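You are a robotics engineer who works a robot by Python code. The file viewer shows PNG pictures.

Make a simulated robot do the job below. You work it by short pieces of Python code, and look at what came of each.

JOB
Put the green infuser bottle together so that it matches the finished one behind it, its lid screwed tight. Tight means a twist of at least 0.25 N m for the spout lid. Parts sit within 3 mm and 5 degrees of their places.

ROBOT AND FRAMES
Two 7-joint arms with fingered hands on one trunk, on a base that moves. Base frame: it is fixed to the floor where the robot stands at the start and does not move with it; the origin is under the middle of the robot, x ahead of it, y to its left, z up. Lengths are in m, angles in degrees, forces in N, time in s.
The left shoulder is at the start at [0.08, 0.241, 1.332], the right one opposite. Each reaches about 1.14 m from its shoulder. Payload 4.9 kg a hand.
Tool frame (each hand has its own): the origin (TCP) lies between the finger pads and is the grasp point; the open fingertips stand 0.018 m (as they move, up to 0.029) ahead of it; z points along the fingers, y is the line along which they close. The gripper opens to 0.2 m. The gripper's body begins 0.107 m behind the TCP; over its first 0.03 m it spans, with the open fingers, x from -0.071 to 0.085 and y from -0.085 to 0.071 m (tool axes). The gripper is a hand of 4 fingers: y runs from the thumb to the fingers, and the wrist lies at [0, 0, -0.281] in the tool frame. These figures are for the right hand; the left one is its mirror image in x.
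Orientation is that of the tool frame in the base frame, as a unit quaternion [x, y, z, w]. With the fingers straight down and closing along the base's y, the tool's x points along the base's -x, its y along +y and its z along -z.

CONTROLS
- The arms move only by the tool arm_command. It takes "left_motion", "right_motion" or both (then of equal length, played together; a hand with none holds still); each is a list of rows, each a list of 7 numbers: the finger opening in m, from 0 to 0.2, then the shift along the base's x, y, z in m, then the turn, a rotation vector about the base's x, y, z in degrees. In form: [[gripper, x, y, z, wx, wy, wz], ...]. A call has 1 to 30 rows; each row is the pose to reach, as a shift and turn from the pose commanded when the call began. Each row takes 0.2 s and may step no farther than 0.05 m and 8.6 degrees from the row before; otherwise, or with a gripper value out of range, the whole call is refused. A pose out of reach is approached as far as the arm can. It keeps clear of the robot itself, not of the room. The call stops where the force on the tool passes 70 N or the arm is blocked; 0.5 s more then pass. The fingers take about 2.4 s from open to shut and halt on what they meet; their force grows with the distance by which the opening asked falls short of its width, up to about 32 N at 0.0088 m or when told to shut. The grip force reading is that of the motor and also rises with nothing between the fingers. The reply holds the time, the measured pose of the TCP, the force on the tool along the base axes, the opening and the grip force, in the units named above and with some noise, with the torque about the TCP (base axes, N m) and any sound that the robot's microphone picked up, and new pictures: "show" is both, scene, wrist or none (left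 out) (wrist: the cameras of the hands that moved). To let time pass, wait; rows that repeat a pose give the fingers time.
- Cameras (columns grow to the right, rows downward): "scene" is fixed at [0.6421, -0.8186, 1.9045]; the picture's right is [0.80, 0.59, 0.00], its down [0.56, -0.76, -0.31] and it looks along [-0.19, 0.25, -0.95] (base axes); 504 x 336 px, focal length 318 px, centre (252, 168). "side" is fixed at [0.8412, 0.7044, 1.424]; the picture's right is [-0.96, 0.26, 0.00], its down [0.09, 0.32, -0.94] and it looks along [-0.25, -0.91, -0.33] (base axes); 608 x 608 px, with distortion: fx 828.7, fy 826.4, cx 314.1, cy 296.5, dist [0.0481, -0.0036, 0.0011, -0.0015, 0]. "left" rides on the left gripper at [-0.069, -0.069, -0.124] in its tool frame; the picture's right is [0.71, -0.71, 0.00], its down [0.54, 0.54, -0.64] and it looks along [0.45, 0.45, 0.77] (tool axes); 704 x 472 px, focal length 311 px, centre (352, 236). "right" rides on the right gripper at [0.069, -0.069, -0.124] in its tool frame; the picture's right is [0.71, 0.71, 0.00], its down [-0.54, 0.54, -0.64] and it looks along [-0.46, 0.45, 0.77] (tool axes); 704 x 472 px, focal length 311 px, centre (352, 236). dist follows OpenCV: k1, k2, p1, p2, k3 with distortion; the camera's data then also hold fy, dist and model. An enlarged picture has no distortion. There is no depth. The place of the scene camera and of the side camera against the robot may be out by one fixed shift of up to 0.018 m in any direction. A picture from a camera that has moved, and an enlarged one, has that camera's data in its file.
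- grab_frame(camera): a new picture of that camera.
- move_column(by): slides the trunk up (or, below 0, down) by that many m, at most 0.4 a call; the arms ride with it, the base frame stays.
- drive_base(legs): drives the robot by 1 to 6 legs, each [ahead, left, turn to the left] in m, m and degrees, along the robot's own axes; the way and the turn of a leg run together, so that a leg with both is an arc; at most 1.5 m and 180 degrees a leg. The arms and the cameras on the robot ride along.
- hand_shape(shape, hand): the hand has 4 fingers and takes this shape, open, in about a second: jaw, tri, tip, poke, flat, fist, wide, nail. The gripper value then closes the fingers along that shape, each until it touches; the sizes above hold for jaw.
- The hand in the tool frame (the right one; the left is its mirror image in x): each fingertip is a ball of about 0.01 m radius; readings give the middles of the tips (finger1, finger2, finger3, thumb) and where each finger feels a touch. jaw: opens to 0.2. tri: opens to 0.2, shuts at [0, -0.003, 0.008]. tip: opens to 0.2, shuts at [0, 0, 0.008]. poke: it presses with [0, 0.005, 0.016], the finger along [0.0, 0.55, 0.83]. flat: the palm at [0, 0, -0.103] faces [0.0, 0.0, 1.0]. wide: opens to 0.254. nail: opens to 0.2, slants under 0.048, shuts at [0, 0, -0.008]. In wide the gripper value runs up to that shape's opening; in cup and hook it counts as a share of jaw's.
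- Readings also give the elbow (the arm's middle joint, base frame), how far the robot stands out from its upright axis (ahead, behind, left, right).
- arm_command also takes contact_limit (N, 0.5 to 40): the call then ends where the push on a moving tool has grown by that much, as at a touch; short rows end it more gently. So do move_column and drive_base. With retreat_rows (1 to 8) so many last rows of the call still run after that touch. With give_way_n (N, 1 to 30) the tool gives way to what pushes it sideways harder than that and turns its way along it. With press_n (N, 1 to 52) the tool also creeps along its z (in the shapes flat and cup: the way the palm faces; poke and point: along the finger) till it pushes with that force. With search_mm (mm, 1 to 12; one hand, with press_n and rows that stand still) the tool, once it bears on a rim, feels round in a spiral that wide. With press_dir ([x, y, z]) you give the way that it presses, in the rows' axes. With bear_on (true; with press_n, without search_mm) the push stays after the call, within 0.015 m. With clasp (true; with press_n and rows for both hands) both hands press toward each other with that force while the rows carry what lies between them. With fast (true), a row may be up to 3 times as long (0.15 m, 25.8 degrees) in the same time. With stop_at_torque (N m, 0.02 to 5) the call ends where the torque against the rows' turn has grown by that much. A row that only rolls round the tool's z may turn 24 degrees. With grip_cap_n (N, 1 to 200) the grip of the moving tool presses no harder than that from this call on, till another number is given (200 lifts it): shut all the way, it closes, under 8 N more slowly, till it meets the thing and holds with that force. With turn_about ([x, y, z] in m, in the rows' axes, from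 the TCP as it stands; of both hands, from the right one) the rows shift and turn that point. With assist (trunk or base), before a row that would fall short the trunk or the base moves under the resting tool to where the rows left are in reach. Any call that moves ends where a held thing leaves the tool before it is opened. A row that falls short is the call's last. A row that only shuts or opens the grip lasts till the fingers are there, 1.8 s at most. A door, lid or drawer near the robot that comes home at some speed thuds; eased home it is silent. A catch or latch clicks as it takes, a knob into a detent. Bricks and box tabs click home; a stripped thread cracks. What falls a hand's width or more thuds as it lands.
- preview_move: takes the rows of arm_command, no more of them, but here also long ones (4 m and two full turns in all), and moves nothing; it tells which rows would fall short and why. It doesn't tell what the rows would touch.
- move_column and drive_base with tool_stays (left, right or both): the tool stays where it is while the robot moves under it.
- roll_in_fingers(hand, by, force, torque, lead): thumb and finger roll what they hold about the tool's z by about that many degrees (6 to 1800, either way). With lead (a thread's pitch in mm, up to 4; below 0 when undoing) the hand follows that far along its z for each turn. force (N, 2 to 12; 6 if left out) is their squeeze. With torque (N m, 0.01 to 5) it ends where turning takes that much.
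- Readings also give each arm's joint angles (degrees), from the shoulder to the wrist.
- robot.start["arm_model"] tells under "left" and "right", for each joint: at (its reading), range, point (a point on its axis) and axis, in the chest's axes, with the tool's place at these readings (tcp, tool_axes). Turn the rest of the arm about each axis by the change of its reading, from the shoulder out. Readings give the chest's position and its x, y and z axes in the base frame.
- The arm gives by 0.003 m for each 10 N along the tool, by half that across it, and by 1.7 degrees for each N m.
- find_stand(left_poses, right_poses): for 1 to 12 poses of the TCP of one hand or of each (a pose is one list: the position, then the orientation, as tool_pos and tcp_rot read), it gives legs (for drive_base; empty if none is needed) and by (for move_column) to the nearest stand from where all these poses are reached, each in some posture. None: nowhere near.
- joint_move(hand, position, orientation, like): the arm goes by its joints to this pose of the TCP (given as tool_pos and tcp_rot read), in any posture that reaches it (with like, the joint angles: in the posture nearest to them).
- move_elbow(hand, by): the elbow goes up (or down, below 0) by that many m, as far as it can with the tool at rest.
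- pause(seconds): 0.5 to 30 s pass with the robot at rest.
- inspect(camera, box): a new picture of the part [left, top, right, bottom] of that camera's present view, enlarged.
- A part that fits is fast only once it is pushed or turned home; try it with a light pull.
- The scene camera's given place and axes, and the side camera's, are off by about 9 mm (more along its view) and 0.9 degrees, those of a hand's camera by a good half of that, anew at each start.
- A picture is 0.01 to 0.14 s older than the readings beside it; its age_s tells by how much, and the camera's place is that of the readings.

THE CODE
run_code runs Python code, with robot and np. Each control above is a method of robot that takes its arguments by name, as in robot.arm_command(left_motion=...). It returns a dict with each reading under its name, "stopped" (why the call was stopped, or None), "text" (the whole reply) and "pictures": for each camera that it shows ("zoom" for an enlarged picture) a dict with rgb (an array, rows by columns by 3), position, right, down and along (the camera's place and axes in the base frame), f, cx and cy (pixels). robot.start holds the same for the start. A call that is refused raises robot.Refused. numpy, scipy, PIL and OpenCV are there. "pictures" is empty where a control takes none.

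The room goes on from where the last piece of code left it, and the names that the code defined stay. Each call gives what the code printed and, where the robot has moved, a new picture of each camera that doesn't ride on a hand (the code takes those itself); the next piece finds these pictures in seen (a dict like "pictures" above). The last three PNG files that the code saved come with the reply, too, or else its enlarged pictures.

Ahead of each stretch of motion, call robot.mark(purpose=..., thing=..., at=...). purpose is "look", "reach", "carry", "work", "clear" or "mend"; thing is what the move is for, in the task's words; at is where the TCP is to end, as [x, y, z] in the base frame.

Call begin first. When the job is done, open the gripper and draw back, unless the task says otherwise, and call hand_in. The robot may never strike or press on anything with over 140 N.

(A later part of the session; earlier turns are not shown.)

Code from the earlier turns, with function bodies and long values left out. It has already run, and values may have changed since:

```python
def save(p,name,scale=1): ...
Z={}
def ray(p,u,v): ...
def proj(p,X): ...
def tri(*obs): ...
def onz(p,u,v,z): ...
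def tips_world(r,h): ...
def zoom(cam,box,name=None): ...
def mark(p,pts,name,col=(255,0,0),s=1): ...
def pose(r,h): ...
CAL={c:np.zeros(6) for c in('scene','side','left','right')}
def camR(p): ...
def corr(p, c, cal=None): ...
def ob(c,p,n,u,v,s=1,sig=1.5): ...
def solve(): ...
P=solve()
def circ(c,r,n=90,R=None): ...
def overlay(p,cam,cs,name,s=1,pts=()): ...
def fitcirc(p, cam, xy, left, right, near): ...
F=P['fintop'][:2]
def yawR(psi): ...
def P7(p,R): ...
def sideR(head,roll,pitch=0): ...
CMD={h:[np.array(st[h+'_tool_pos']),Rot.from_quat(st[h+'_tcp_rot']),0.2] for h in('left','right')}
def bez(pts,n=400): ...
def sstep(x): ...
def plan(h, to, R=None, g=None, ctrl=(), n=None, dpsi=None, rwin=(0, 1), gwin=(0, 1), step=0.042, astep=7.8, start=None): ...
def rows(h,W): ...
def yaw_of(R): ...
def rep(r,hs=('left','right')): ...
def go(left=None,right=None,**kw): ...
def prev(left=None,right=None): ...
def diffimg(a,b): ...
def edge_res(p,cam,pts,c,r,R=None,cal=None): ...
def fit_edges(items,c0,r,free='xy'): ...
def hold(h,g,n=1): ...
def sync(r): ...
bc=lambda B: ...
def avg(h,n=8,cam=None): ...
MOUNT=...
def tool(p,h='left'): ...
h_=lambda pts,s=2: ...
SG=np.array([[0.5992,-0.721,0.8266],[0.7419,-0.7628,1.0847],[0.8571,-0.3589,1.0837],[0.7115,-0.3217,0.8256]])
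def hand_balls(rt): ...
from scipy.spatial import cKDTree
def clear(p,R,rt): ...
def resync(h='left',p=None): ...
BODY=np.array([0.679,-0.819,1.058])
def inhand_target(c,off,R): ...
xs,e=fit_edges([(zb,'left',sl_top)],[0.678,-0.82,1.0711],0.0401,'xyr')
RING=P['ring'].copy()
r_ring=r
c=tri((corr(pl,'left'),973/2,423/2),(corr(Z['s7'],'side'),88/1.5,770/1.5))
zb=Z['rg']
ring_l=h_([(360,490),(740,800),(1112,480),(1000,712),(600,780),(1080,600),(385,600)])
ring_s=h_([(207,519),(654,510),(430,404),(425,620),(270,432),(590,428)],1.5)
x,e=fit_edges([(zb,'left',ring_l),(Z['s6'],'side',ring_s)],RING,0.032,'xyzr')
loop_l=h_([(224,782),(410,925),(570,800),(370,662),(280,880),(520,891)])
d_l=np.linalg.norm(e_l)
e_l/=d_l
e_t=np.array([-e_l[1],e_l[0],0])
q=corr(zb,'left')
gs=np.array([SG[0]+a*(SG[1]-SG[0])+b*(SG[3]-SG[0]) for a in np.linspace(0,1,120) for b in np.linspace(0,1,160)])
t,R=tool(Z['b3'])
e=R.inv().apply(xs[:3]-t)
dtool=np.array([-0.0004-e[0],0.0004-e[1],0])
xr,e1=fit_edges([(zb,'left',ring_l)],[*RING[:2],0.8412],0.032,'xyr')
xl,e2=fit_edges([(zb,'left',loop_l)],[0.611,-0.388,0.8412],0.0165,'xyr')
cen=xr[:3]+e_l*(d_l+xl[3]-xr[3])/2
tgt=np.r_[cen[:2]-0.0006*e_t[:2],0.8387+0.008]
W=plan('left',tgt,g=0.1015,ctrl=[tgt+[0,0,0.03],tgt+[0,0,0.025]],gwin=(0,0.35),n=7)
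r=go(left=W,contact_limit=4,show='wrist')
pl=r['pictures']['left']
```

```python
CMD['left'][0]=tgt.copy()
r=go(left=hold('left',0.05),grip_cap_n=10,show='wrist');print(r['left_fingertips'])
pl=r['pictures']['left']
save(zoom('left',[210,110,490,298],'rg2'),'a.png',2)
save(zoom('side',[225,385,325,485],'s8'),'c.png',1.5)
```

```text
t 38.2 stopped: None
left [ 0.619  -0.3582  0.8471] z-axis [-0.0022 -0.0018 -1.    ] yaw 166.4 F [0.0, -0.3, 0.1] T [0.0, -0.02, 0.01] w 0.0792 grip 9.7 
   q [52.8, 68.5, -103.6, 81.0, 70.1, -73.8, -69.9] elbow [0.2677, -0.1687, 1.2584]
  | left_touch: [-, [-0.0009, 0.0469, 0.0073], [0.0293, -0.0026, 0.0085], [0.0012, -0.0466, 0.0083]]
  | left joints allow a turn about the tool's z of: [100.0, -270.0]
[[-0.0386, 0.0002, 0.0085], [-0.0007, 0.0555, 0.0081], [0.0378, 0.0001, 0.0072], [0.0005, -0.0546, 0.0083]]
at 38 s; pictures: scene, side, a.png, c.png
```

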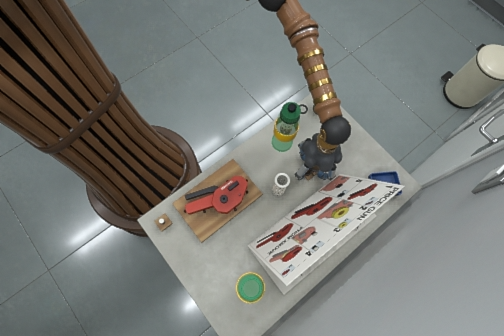

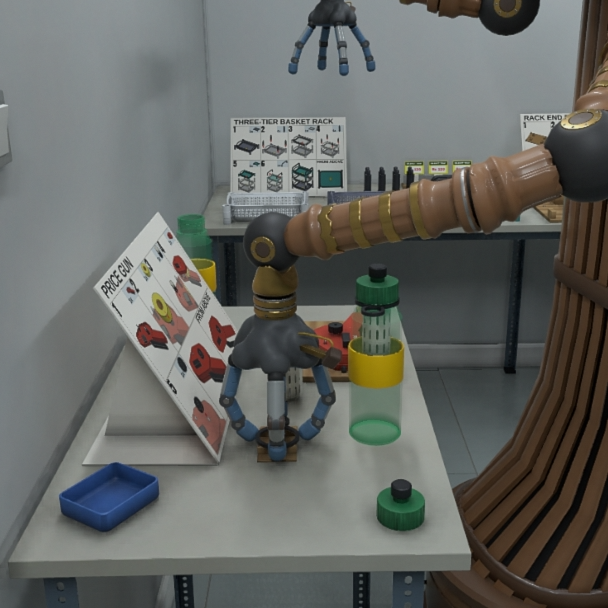

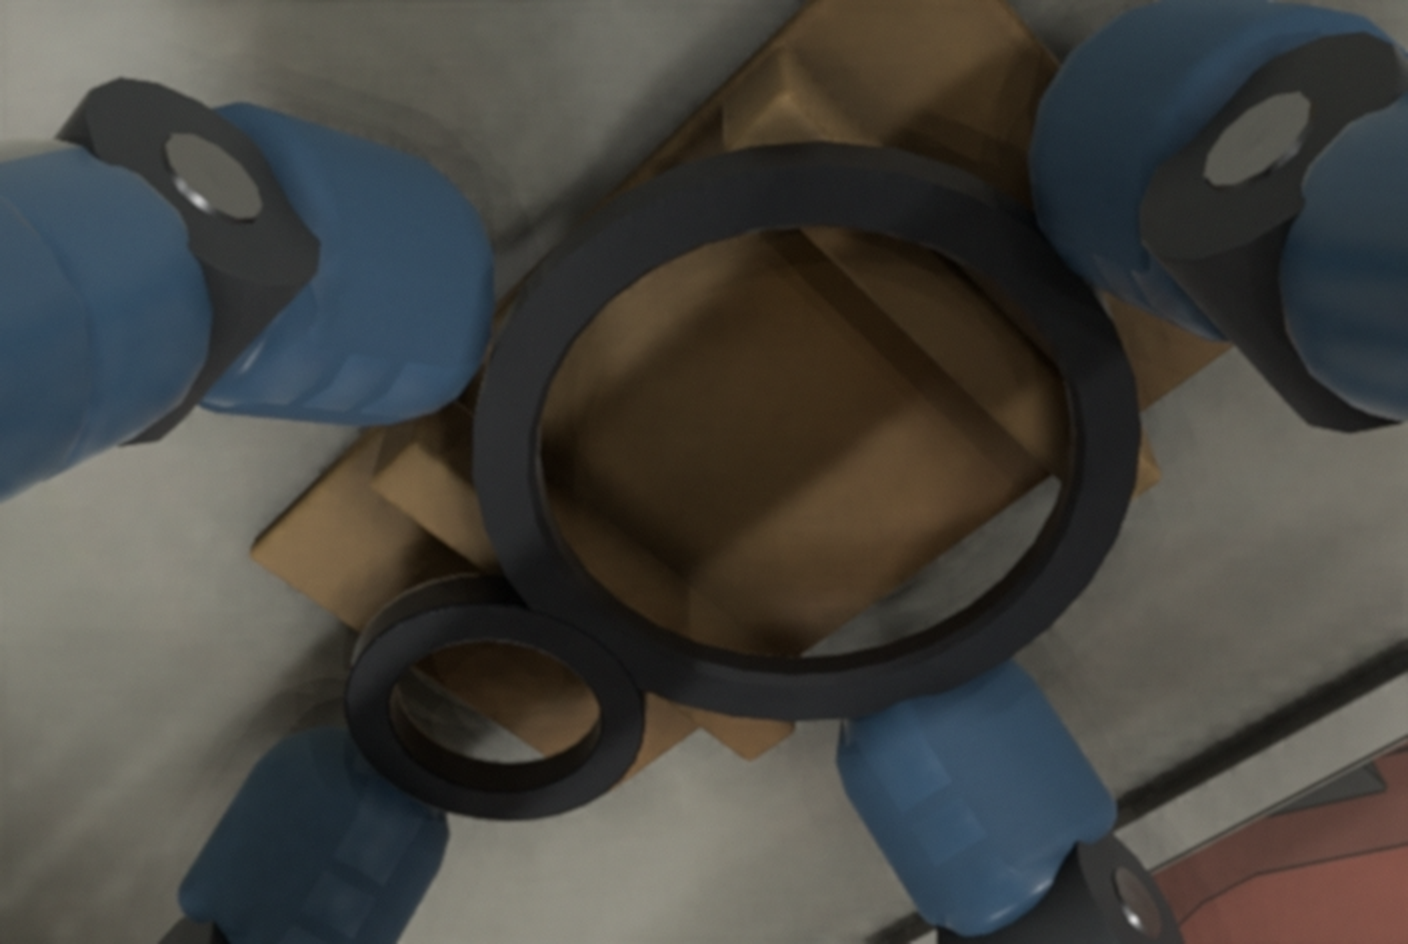

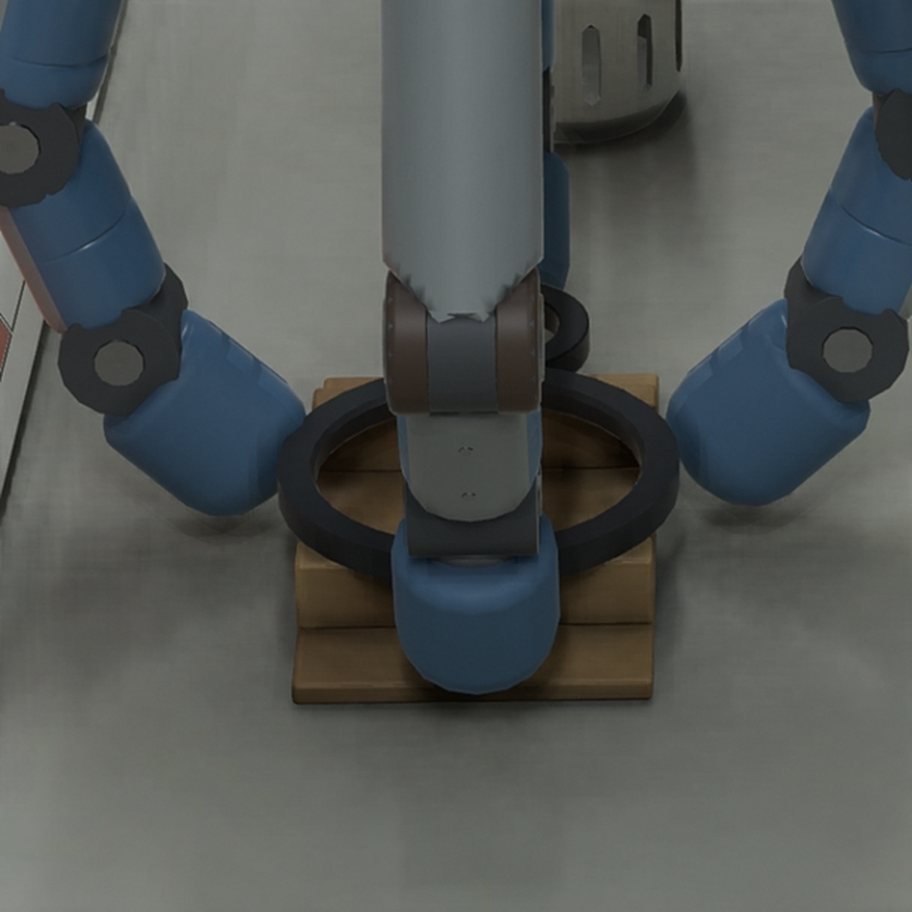

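```python
def cyl(c,r,z0,z1): return np.vstack([circ([c[0],c[1],z],rr,40) for z in np.arange(z0,z1+1e-6,0.004) for rr in([r] if z<z1-0.004 else [r,r/2,0.001])])
OBST={'sign':gs,'model':np.vstack([cyl(F,0.0405,0.82,1.012),cyl(F,0.032,1.012,1.064),cyl(F,0.013,1.064,1.086),cyl(P['finloop'],0.0165,1.032,1.04)]),
      'infuser':cyl(P['inf'],0.0245,0.82,0.956),'body':np.vstack([cyl(BODY,0.0405,0.82,0.968),cyl(BODY,0.0365,0.968,1.012),cyl(BODY,0.0255,1.012,1.06)])}
KD={k:cKDTree(v) for k,v in OBST.items()}
def check(W,rt,extra=None,skip=()):
    out={}
    for k in KD:
        if k in skip:continue
        m=[]
        for w in W:
            H=hand_balls(rt if rt else w[2]/2+0.01)
            if extra is not None:H=np.vstack([H,extra])
            m.append((KD[k].query(w[0]+w[1].apply(H[:,:3]))[0]-H[:,3]).min())
        out[k]=(round(float(min(m)),4),int(np.argmin(m)))
    print(len(W),'rows',out)
zb=Z['rg2'];t,R=tool(zb)
x,e=fit_edges([(zb,'left',h_([(473,460),(810,719),(1140,430),(640,688),(1000,664),(1105,560)]))],[0.6225,-0.344,0.8413],0.032,'xyr')
ring_off=R.inv().apply(x[:3]-t);print(x,e,ring_off)
Rr=CMD['left'][1]
tgt=inhand_target([BODY[0],BODY[1],1.0725],ring_off,Rr);print(tgt)
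p0=CMD['left'][0]
W=plan('left',tgt,ctrl=[p0+[0,0,0.17],p0+[-0.01,0,0.33],[0.63,-0.62,1.20],tgt+[0,0,0.14]])
check(W,0.055);prev(left=W);print([w[0] for w in W[:4]],[w[0] for w in W[-4:]])
```

```text
[ 0.6223 -0.344   0.8413  0.0322] 0.41 [ 0.0014 -0.0148  0.0062]
[ 0.6741 -0.833   1.0787]
21 rows {'sign': (0.0124, 0), 'model': (0.0112, 3), 'infuser': (0.0338, 2), 'body': (0.0081, 20)}
every row is in reach
left fingertips at the last pose, as now bent (base frame): [[0.638, -0.823, 1.071], [0.661, -0.886, 1.071], [0.712, -0.841, 1.071], [0.688, -0.778, 1.071]]
[array([ 0.6187, -0.3589,  0.8536]), array([ 0.6187, -0.359 ,  0.8742]), array([ 0.6184, -0.3598,  0.9085]), array([ 0.6179, -0.3633,  0.9496])] [array([ 0.6701, -0.8125,  1.1353]), array([ 0.6733, -0.8293,  1.1058]), array([ 0.674 , -0.8328,  1.0855]), array([ 0.6741, -0.833 ,  1.0787])]
at 38 s; pictures: scene, side
```

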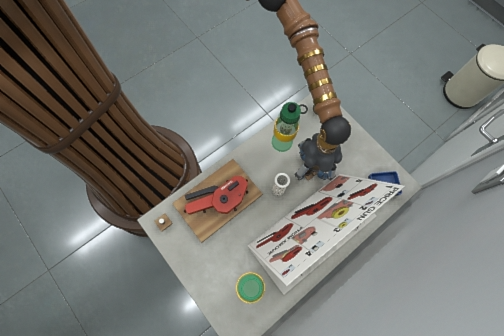

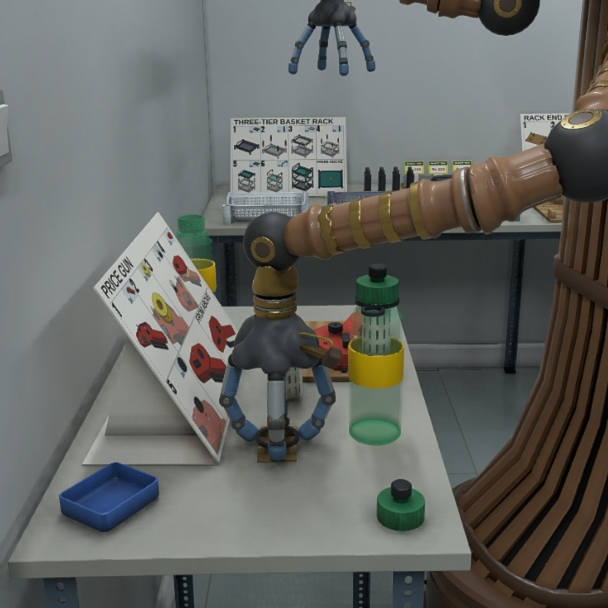

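```python
BODY=np.array([0.6783,-0.8198,1.058])
tgt=inhand_target([BODY[0],BODY[1],1.0735],ring_off,Rr)
W=plan('left',tgt,ctrl=[p0+[0,0,0.17],p0+[-0.01,0,0.33],[0.63,-0.62,1.21],tgt+[0,0,0.15]])
robot.mark(purpose='carry',thing='carry ring onto the neck',at=[float(tgt[0]),float(tgt[1]),1.043])
r=go(left=W,show='wrist');print(r['left_fingertips'])
pl=r['pictures']['left']
save(zoom('left',[230,100,510,288],'rg3'),'a.png',2)
save(zoom('side',[145,175,245,275],'s9'),'c.png',1.5)
```

```text
t 43.4 stopped: None
left [ 0.6747 -0.8338  1.0809] z-axis [ 0.  0. -1.] yaw 165.9 F [0.5, -0.1, 0.4] T [0.0, 0.01, -0.02] w 0.0798 grip 10.5 
   q [3.5, 84.7, -90.1, 63.9, 85.1, -87.2, -43.4] elbow [0.428, -0.4878, 1.384]
  | left_touch: [[-0.0288, -0.0013, 0.0065], [-0.0018, 0.0479, 0.0083], [0.0288, -0.0006, 0.0067], [0.0012, -0.0456, 0.0075]]
  | left joints allow a turn about the tool's z of: [120.0, -220.0]
[[-0.0348, 0.0015, 0.0047], [0.0005, 0.0538, 0.0079], [0.0372, 0.0017, 0.0066], [-0.0003, -0.0526, 0.0078]]
at 43 s; pictures: scene, side, a.png, c.png
```

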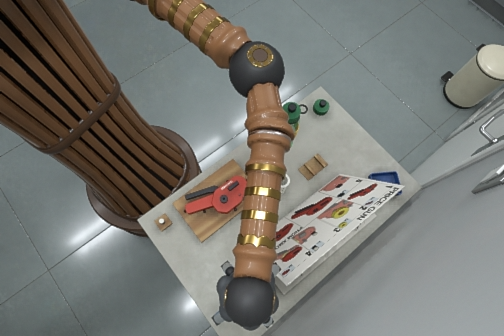

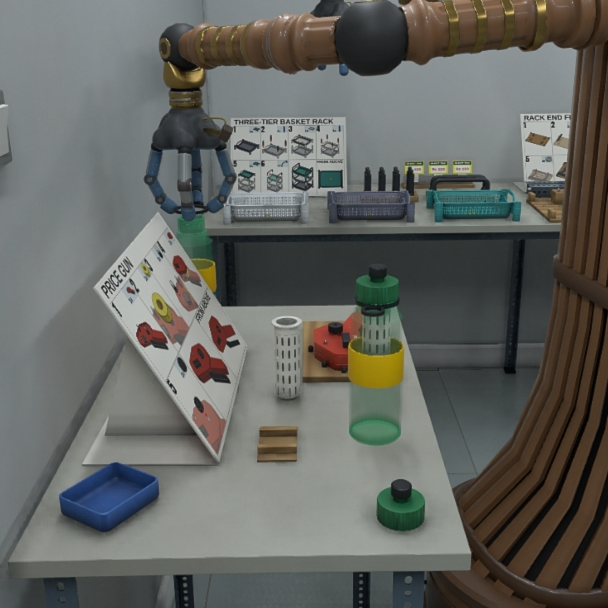

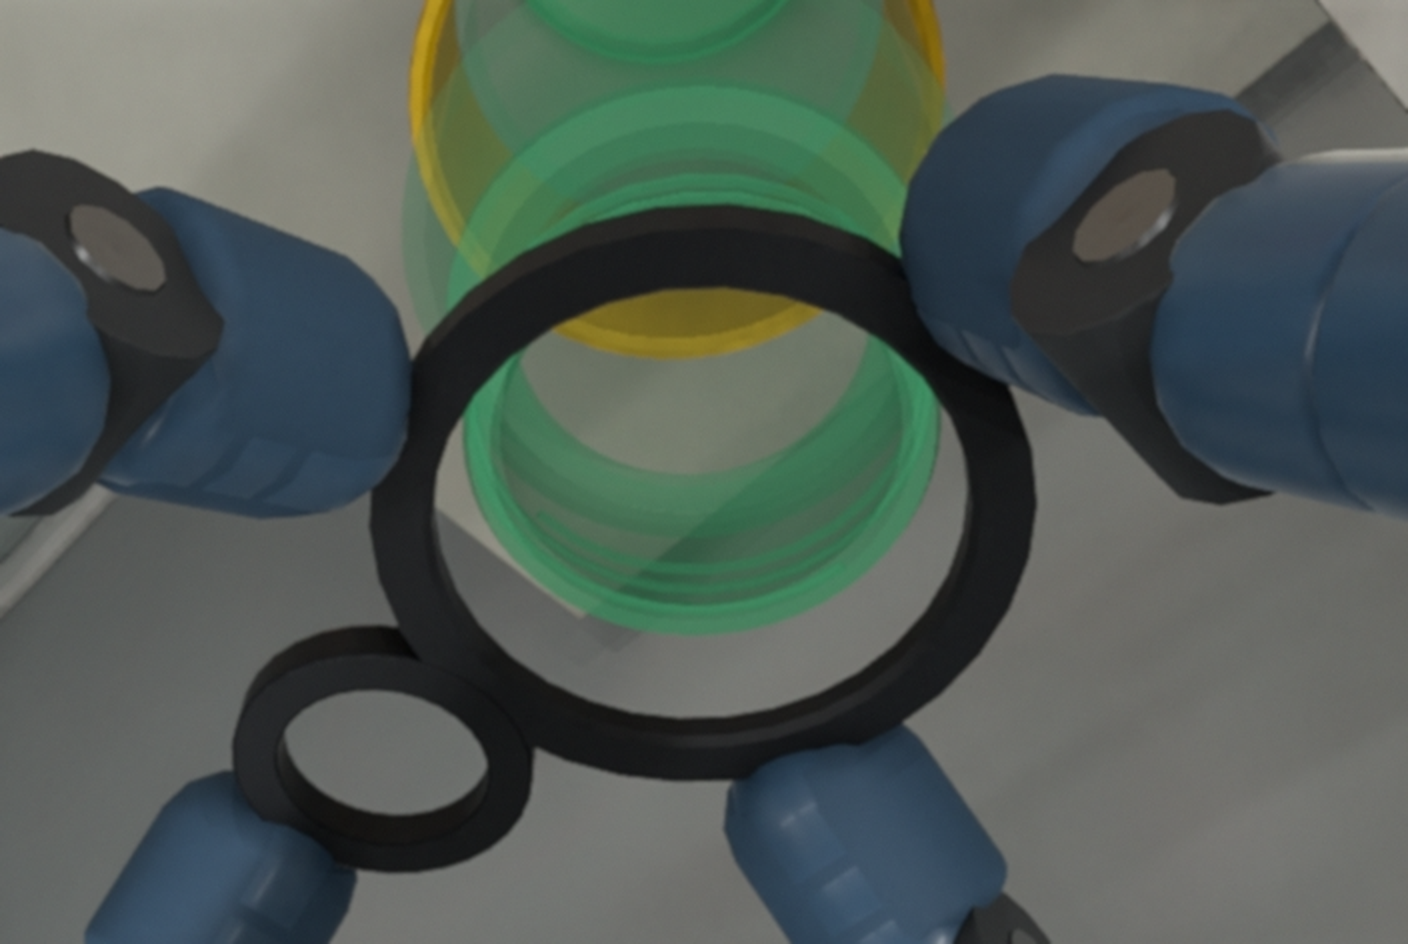

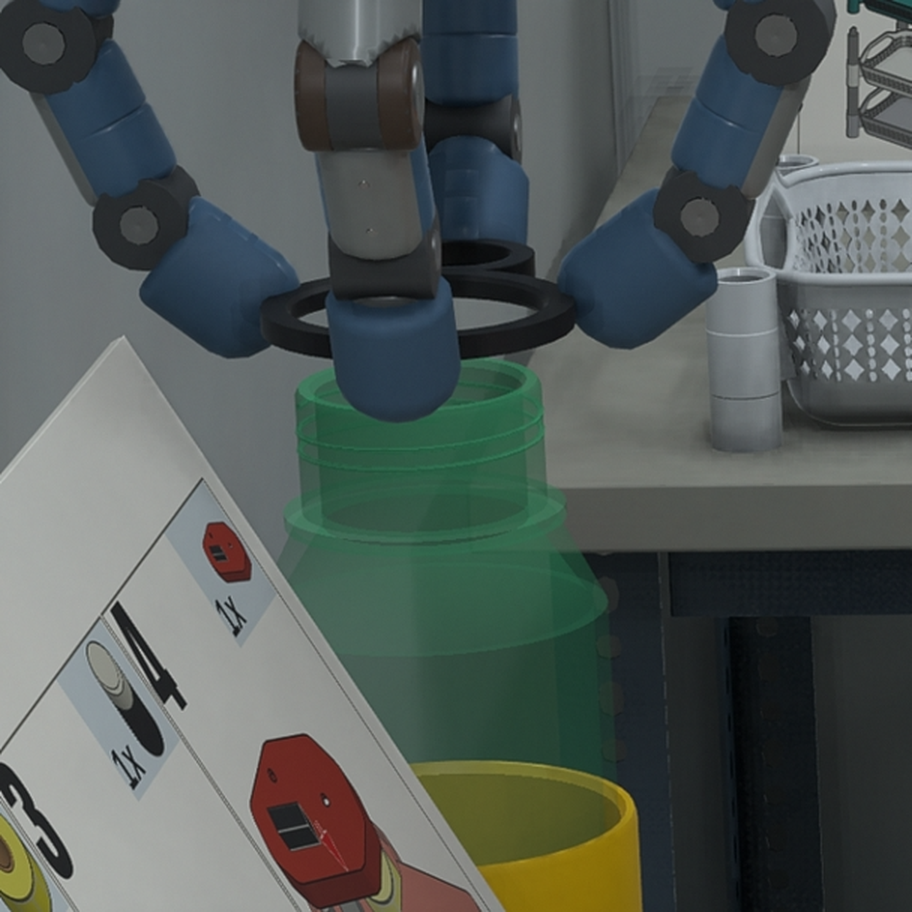

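```python
zb=Z['rg3'];zs=Z['s9']
rl=h_([(370,515),(700,780),(1036,500),(705,224),(560,756),(940,692),(1015,600),(395,615),(540,263),(860,258)])
rs=h_([(259,314),(578,304),(470,270),(480,327),(300,332),(310,281)],1.5)
nl=h_([(466,420),(700,635),(937,430),(560,594),(850,580),(500,530),(910,515)])
ns=h_([(297,388),(541,376),(480,359),(480,405),(325,406)],1.5)
ro=fit_edges([(zb,'left',rl),(zs,'side',rs)],[0.678,-0.82,1.074],0.032,'xyzr');print('ring',ro)
no=fit_edges([(zb,'left',nl),(zs,'side',ns)],[0.678,-0.82,1.058],0.0246,'xyzr');print('neck',no)
print('left only ring',fit_edges([(zb,'left',rl)],ro[0][:3],0.0321,'xyz'),'neck',fit_edges([(zb,'left',nl)],no[0][:3],0.0246,'xyz'))
print('left only fixed z',fit_edges([(zb,'left',rl)],ro[0][:3],0.0321,'xyr'),'neck',fit_edges([(zb,'left',nl)],no[0][:3],0.0246,'xyr'))
print('flange',fit_edges([(zb,'left',h_([(700,83),(560,120),(830,115),(470,230),(895,190)]))],[0.678,-0.82,1.0325],0.029,'xy'))
print('loop',fit_edges([(zb,'left',h_([(233,755),(395,871),(533,770),(375,652),(480,850),(280,678)]))],[0.667,-0.864,1.074],0.0163,'xyz'))
overlay(zs,'side',[(ro[0][:3],ro[0][3]),(no[0][:3],no[0][3]),(ro[0][:3]-[0,0,0.005],ro[0][3])],'c.png',1.5);
overlay(zb,'left',[(ro[0][:3],ro[0][3]),(no[0][:3],no[0][3]),(ro[0][:3]-[0,0,0.001],0.026)],'a.png',2);
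```

```text
ring (array([ 0.6778, -0.8188,  1.0748,  0.0323]), 1.53)
neck (array([ 0.6785, -0.8185,  1.0577,  0.0247]), 1.07)
left only ring (array([ 0.6776, -0.8185,  1.0754,  0.0321]), 1.07) neck (array([ 0.6782, -0.8181,  1.0584,  0.0246]), 1.19)
left only fixed z (array([ 0.6778, -0.8188,  1.0748,  0.0322]), 1.07) neck (array([ 0.6785, -0.8185,  1.0577,  0.0247]), 1.19)
flange (array([ 0.6781, -0.8184,  1.0325,  0.029 ]), 2.48)
loop (array([ 0.664 , -0.8617,  1.0754,  0.0163]), 0.44)
at 43 s; pictures: c.png, a.png
```

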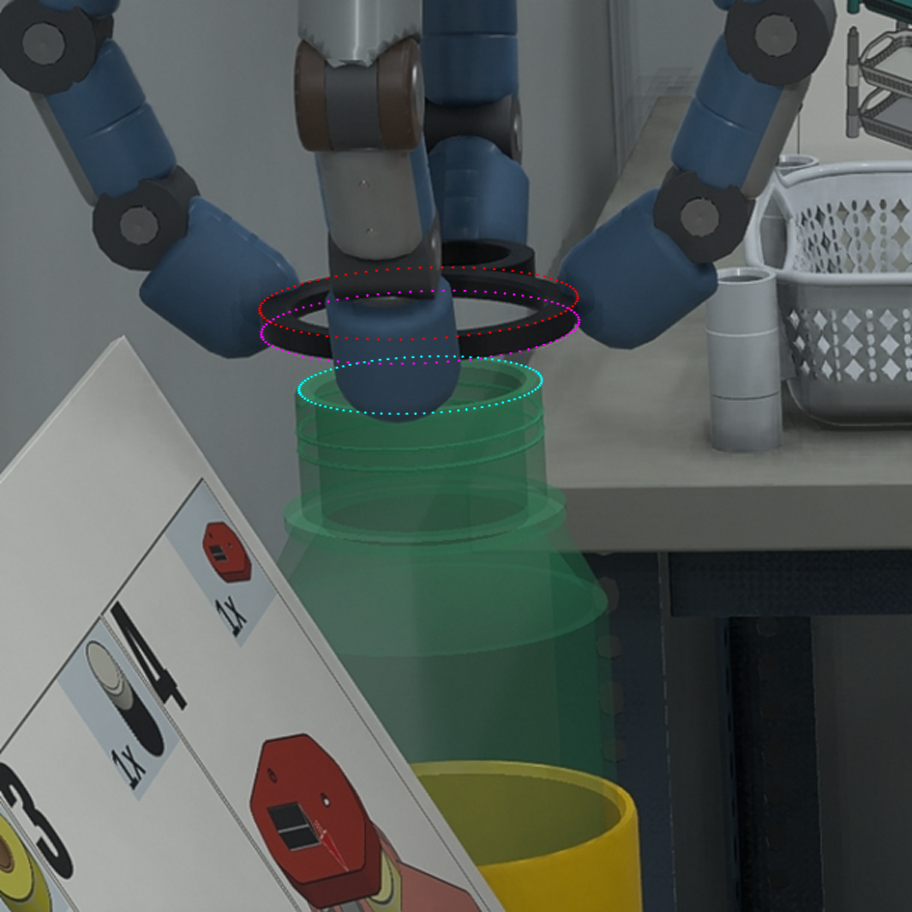

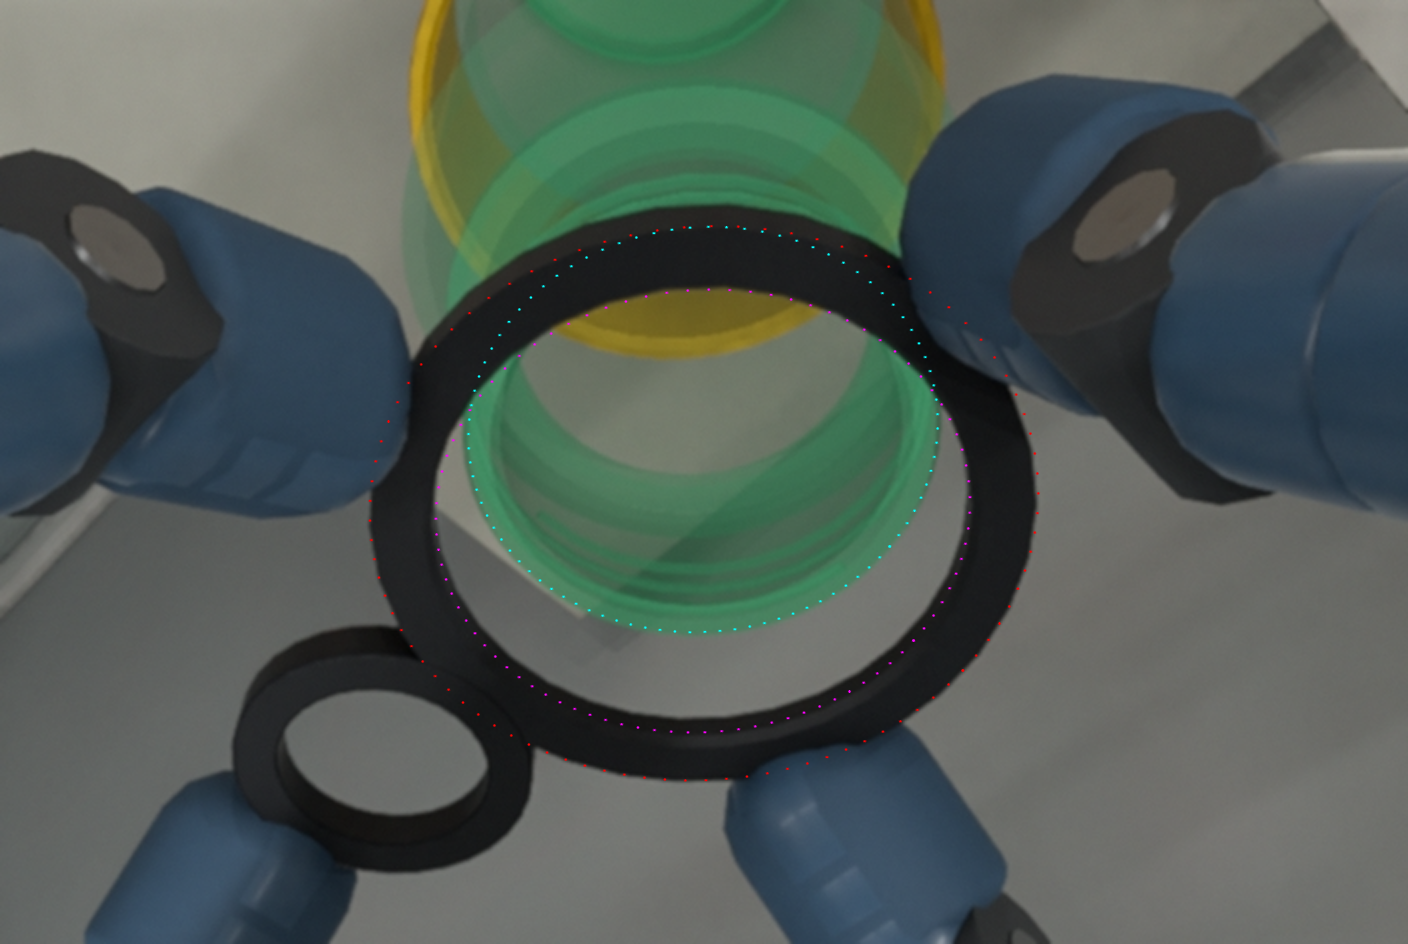

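```python
p0=CMD['left'][0].copy()
d=np.array([0.0007,0.0003,0])
W=plan('left',p0+d+[0,0,-0.041],ctrl=[p0+d*1.5+[0,0,-0.001],p0+d+[0,0,-0.005]],step=0.006)
r=go(left=W,contact_limit=6,show='wrist');print(r['left_fingertips'])
pl=r['pictures']['left']
save(zoom('left',[230,110,510,298],'rg4'),'a.png',2)
overlay(zoom('side',[145,185,245,285],'s10'),'side',[(np.r_[no[0][:2],1.0375],0.032),(np.r_[no[0][:2],1.0327],0.032)],'c.png',1.5);
```

```text
t 46.4 stopped: stopped in row 10 (left hand): the force on the tool changed by as much as was asked; the commanded pose now lies on the row's line, as far along as the tool got
left [ 0.6745 -0.8321  1.0415] z-axis [-0.0002 -0.002  -1.    ] yaw 165.9 F [0.3, 0.5, 2.1] T [0.0, 0.0, -0.02] w 0.0798 grip 9.8 
   q [3.2, 81.7, -90.6, 62.6, 82.9, -85.3, -44.2] elbow [0.4277, -0.4898, 1.3609]
  | left_touch: [[-0.0268, -0.0017, 0.0051], [-0.0017, 0.048, 0.0078], [0.0304, -0.0014, 0.0052], [0.0007, -0.0454, 0.0076]]
  | left joints allow a turn about the tool's z of: [120.0, -220.0]
  | stopped in row 10 (left hand): the force on the tool changed by as much as was asked; the commanded pose now lies on the row's line, as far along as the tool got
[[-0.0348, 0.0015, 0.0047], [0.0005, 0.0538, 0.0079], [0.0372, 0.0017, 0.0066], [-0.0003, -0.0526, 0.0078]]
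at 46 s; pictures: scene, side, a.png, c.png
```

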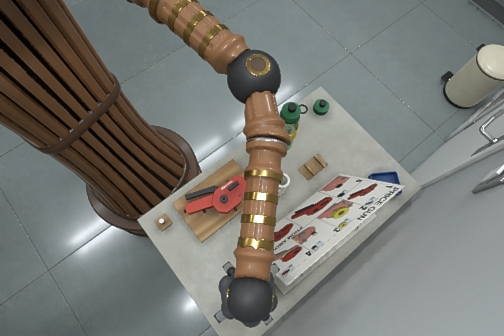

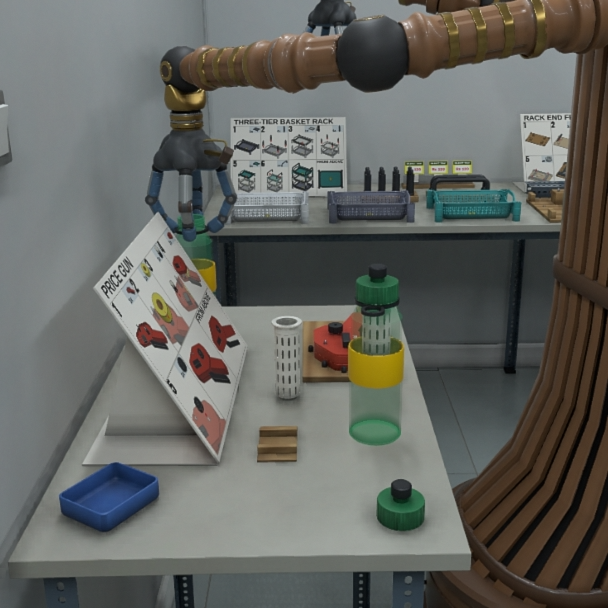

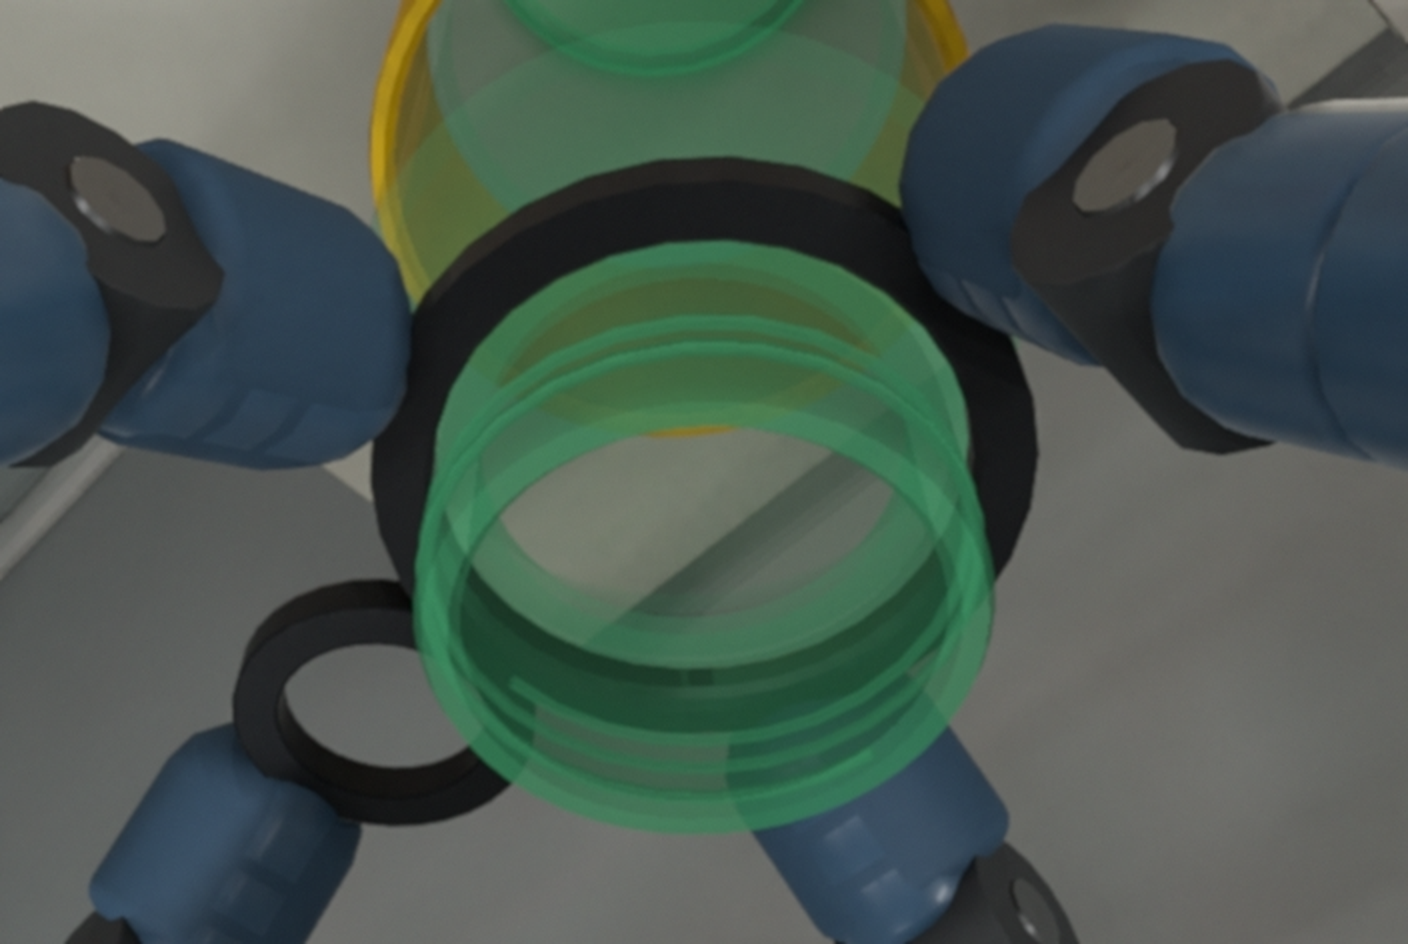

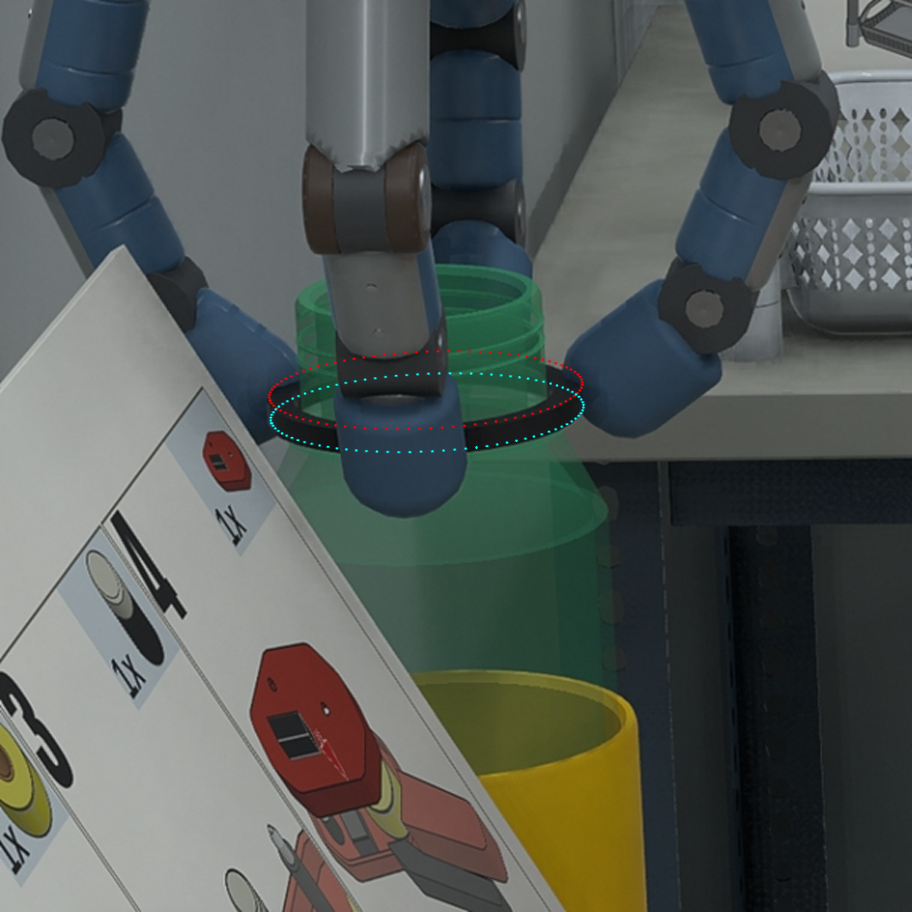

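```python
p0=CMD['left'][0].copy();Rr=CMD['left'][1]
W=hold('left',0.103,1)+plan('left',[p0[0]-0.004,p0[1]+0.008,1.13],start=(p0,Rr,0.103),ctrl=[p0+[0,0,0.06]],step=0.035)
check(W,None,skip=['body'])
robot.mark(purpose='clear',thing='carry ring',at=[float(v) for v in W[-1][0]])
r=go(left=W)
INF=np.r_[P['inf'][:2],0.9531]
robot.mark(purpose='reach',thing='infuser',at=[float(INF[0]),float(INF[1]),0.96])
r=robot.hand_shape(shape='jaw',hand='left');rep(r,['left']);CMD['left'][2]=0.2
save(zoom('left',[230,60,510,248],'rg5'),'a.png',2)
overlay(zoom('side',[145,185,245,285],'s10'),'side',[(np.r_[no[0][:2],1.0375],0.032),(np.r_[no[0][:2],1.0327],0.032)],'b.png',1.5);
overlay(zoom('side',[240,305,340,405],'s11'),'side',[(INF,0.0243)],'c.png',1);
```

```text
5 rows {'sign': (0.0135, 0), 'model': (0.386, 0), 'infuser': (0.2629, 0)}
t 48.9 stopped: None
left [ 0.6695 -0.8242  1.129 ] z-axis [-0.0002 -0.002  -1.    ] yaw 165.9 F [-0.9, 0.7, 0.3] T [-0.03, 0.0, -0.02] w 0.1034 grip 0.1 
   q [5.2, 86.4, -86.9, 66.9, 85.3, -91.1, -42.4] elbow [0.4314, -0.4769, 1.409]
  | left joints allow a turn about the tool's z of: [120.0, -210.0]
t 49.8 stopped: None
left [ 0.6693 -0.8243  1.1288] z-axis [-0.002   0.0002 -1.    ] yaw 165.9 F [-0.3, 0.2, -0.6] T [-0.03, -0.02, 0.04] w 0.1903 grip 0.1 
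   q [5.2, 86.3, -86.9, 66.8, 85.3, -91.2, -42.5] elbow [0.4314, -0.4769, 1.409]
at 50 s; pictures: scene, side, a.png, b.png, c.png
```

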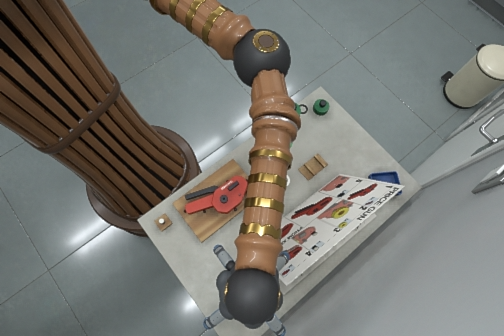

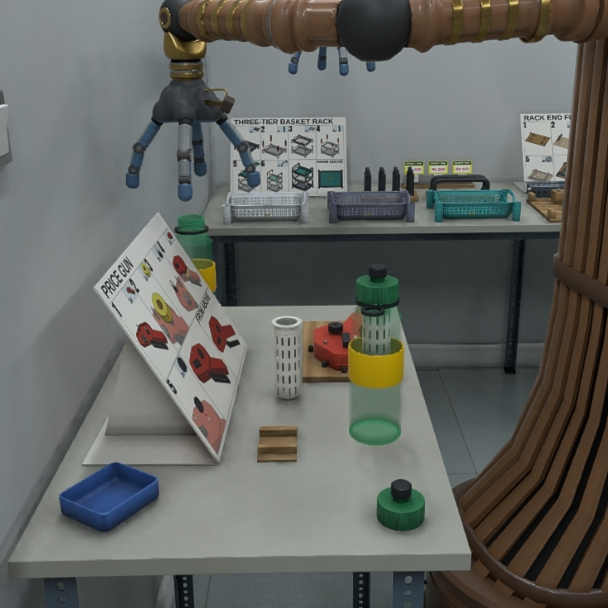

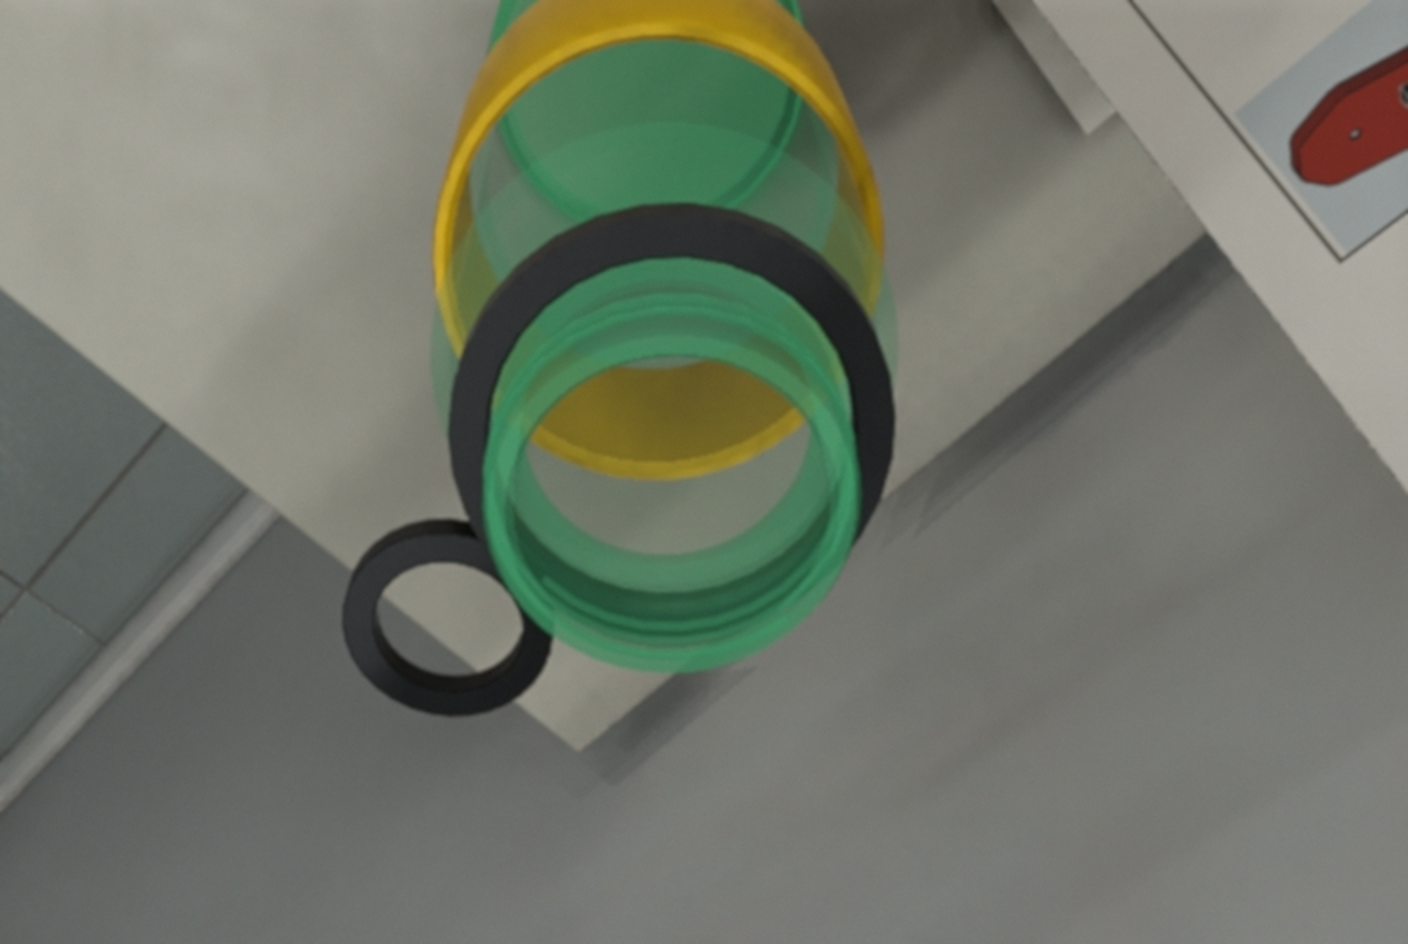

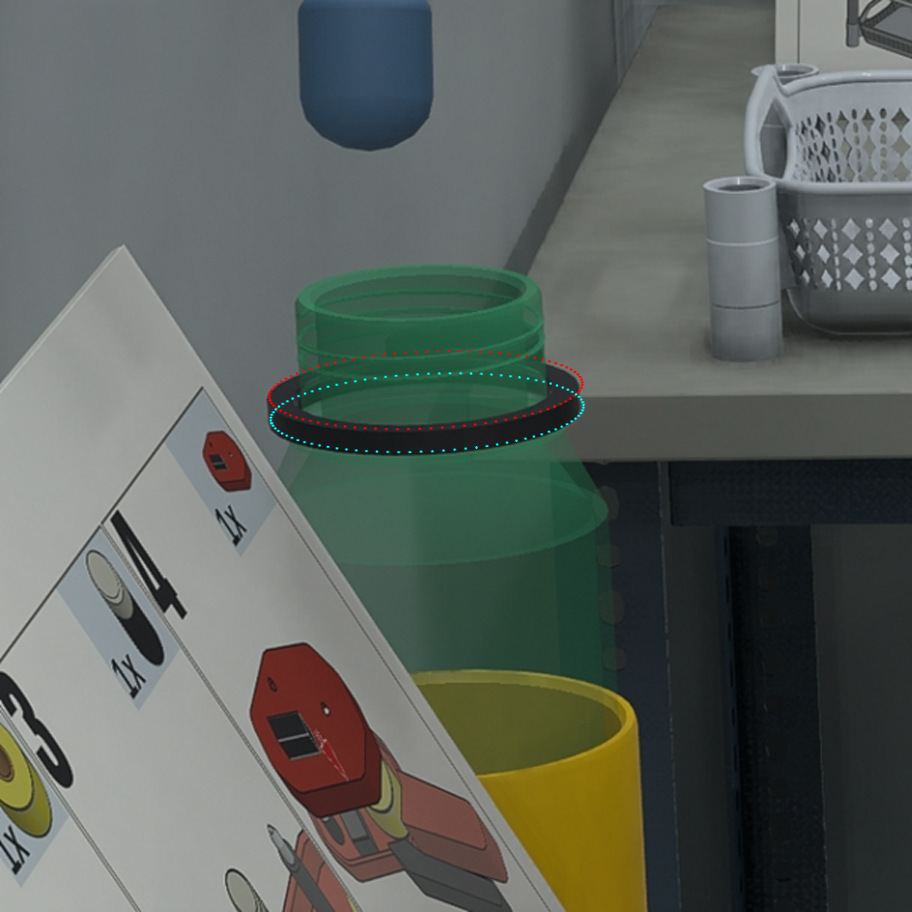

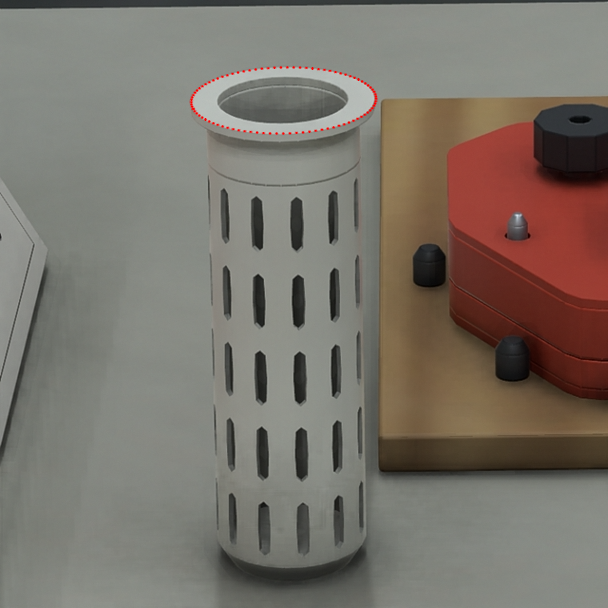

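```python
Rl=yawR(-138)
tgt=np.r_[INF[:2],0.982]
W=plan('left',tgt,Rl,g=0.07,ctrl=[[0.60,-0.66,1.15],tgt+[0,0,0.13]],gwin=(0,0.75),rwin=(0,0.9),step=0.038)
check(W,None);prev(left=W)
r=go(left=W,show='wrist');pl=r['pictures']['left'];print(tool(pl)[0])
overlay(zoom('left',[240,70,470,224],'i1'),'left',[(INF,0.0243),(INF-[0,0,0.1265],0.0202)],'a.png',2);
overlay(zoom('side',[225,250,355,380],'s11'),'side',[(INF,0.0243)],'c.png',1.5,pts=tips_world(r,'left'));
```

```text
14 rows {'sign': (0.0344, 2), 'model': (0.0628, 13), 'infuser': (0.0171, 13), 'body': (0.0583, 3)}
every row is in reach
left fingertips at the last pose, as now bent (base frame): [[0.489, -0.578, 0.974], [0.644, -0.586, 0.974], [0.651, -0.431, 0.974], [0.496, -0.423, 0.973]]
t 53.2 stopped: None
left [ 0.5706 -0.503   0.9812] z-axis [-0.0007  0.0019 -1.    ] yaw -137.7 F [0.1, 0.0, -0.1] T [-0.02, 0.04, 0.01] w 0.0687 grip 0.1 
   q [48.0, 74.2, -97.5, 102.0, 72.9, -86.1, 8.1] elbow [0.3034, -0.1837, 1.3056]
  | left joints allow a turn about the tool's z of: [180.0, -180.0]
[ 0.5687 -0.5026  0.9826]
at 53 s; pictures: scene, side, a.png, c.png
```

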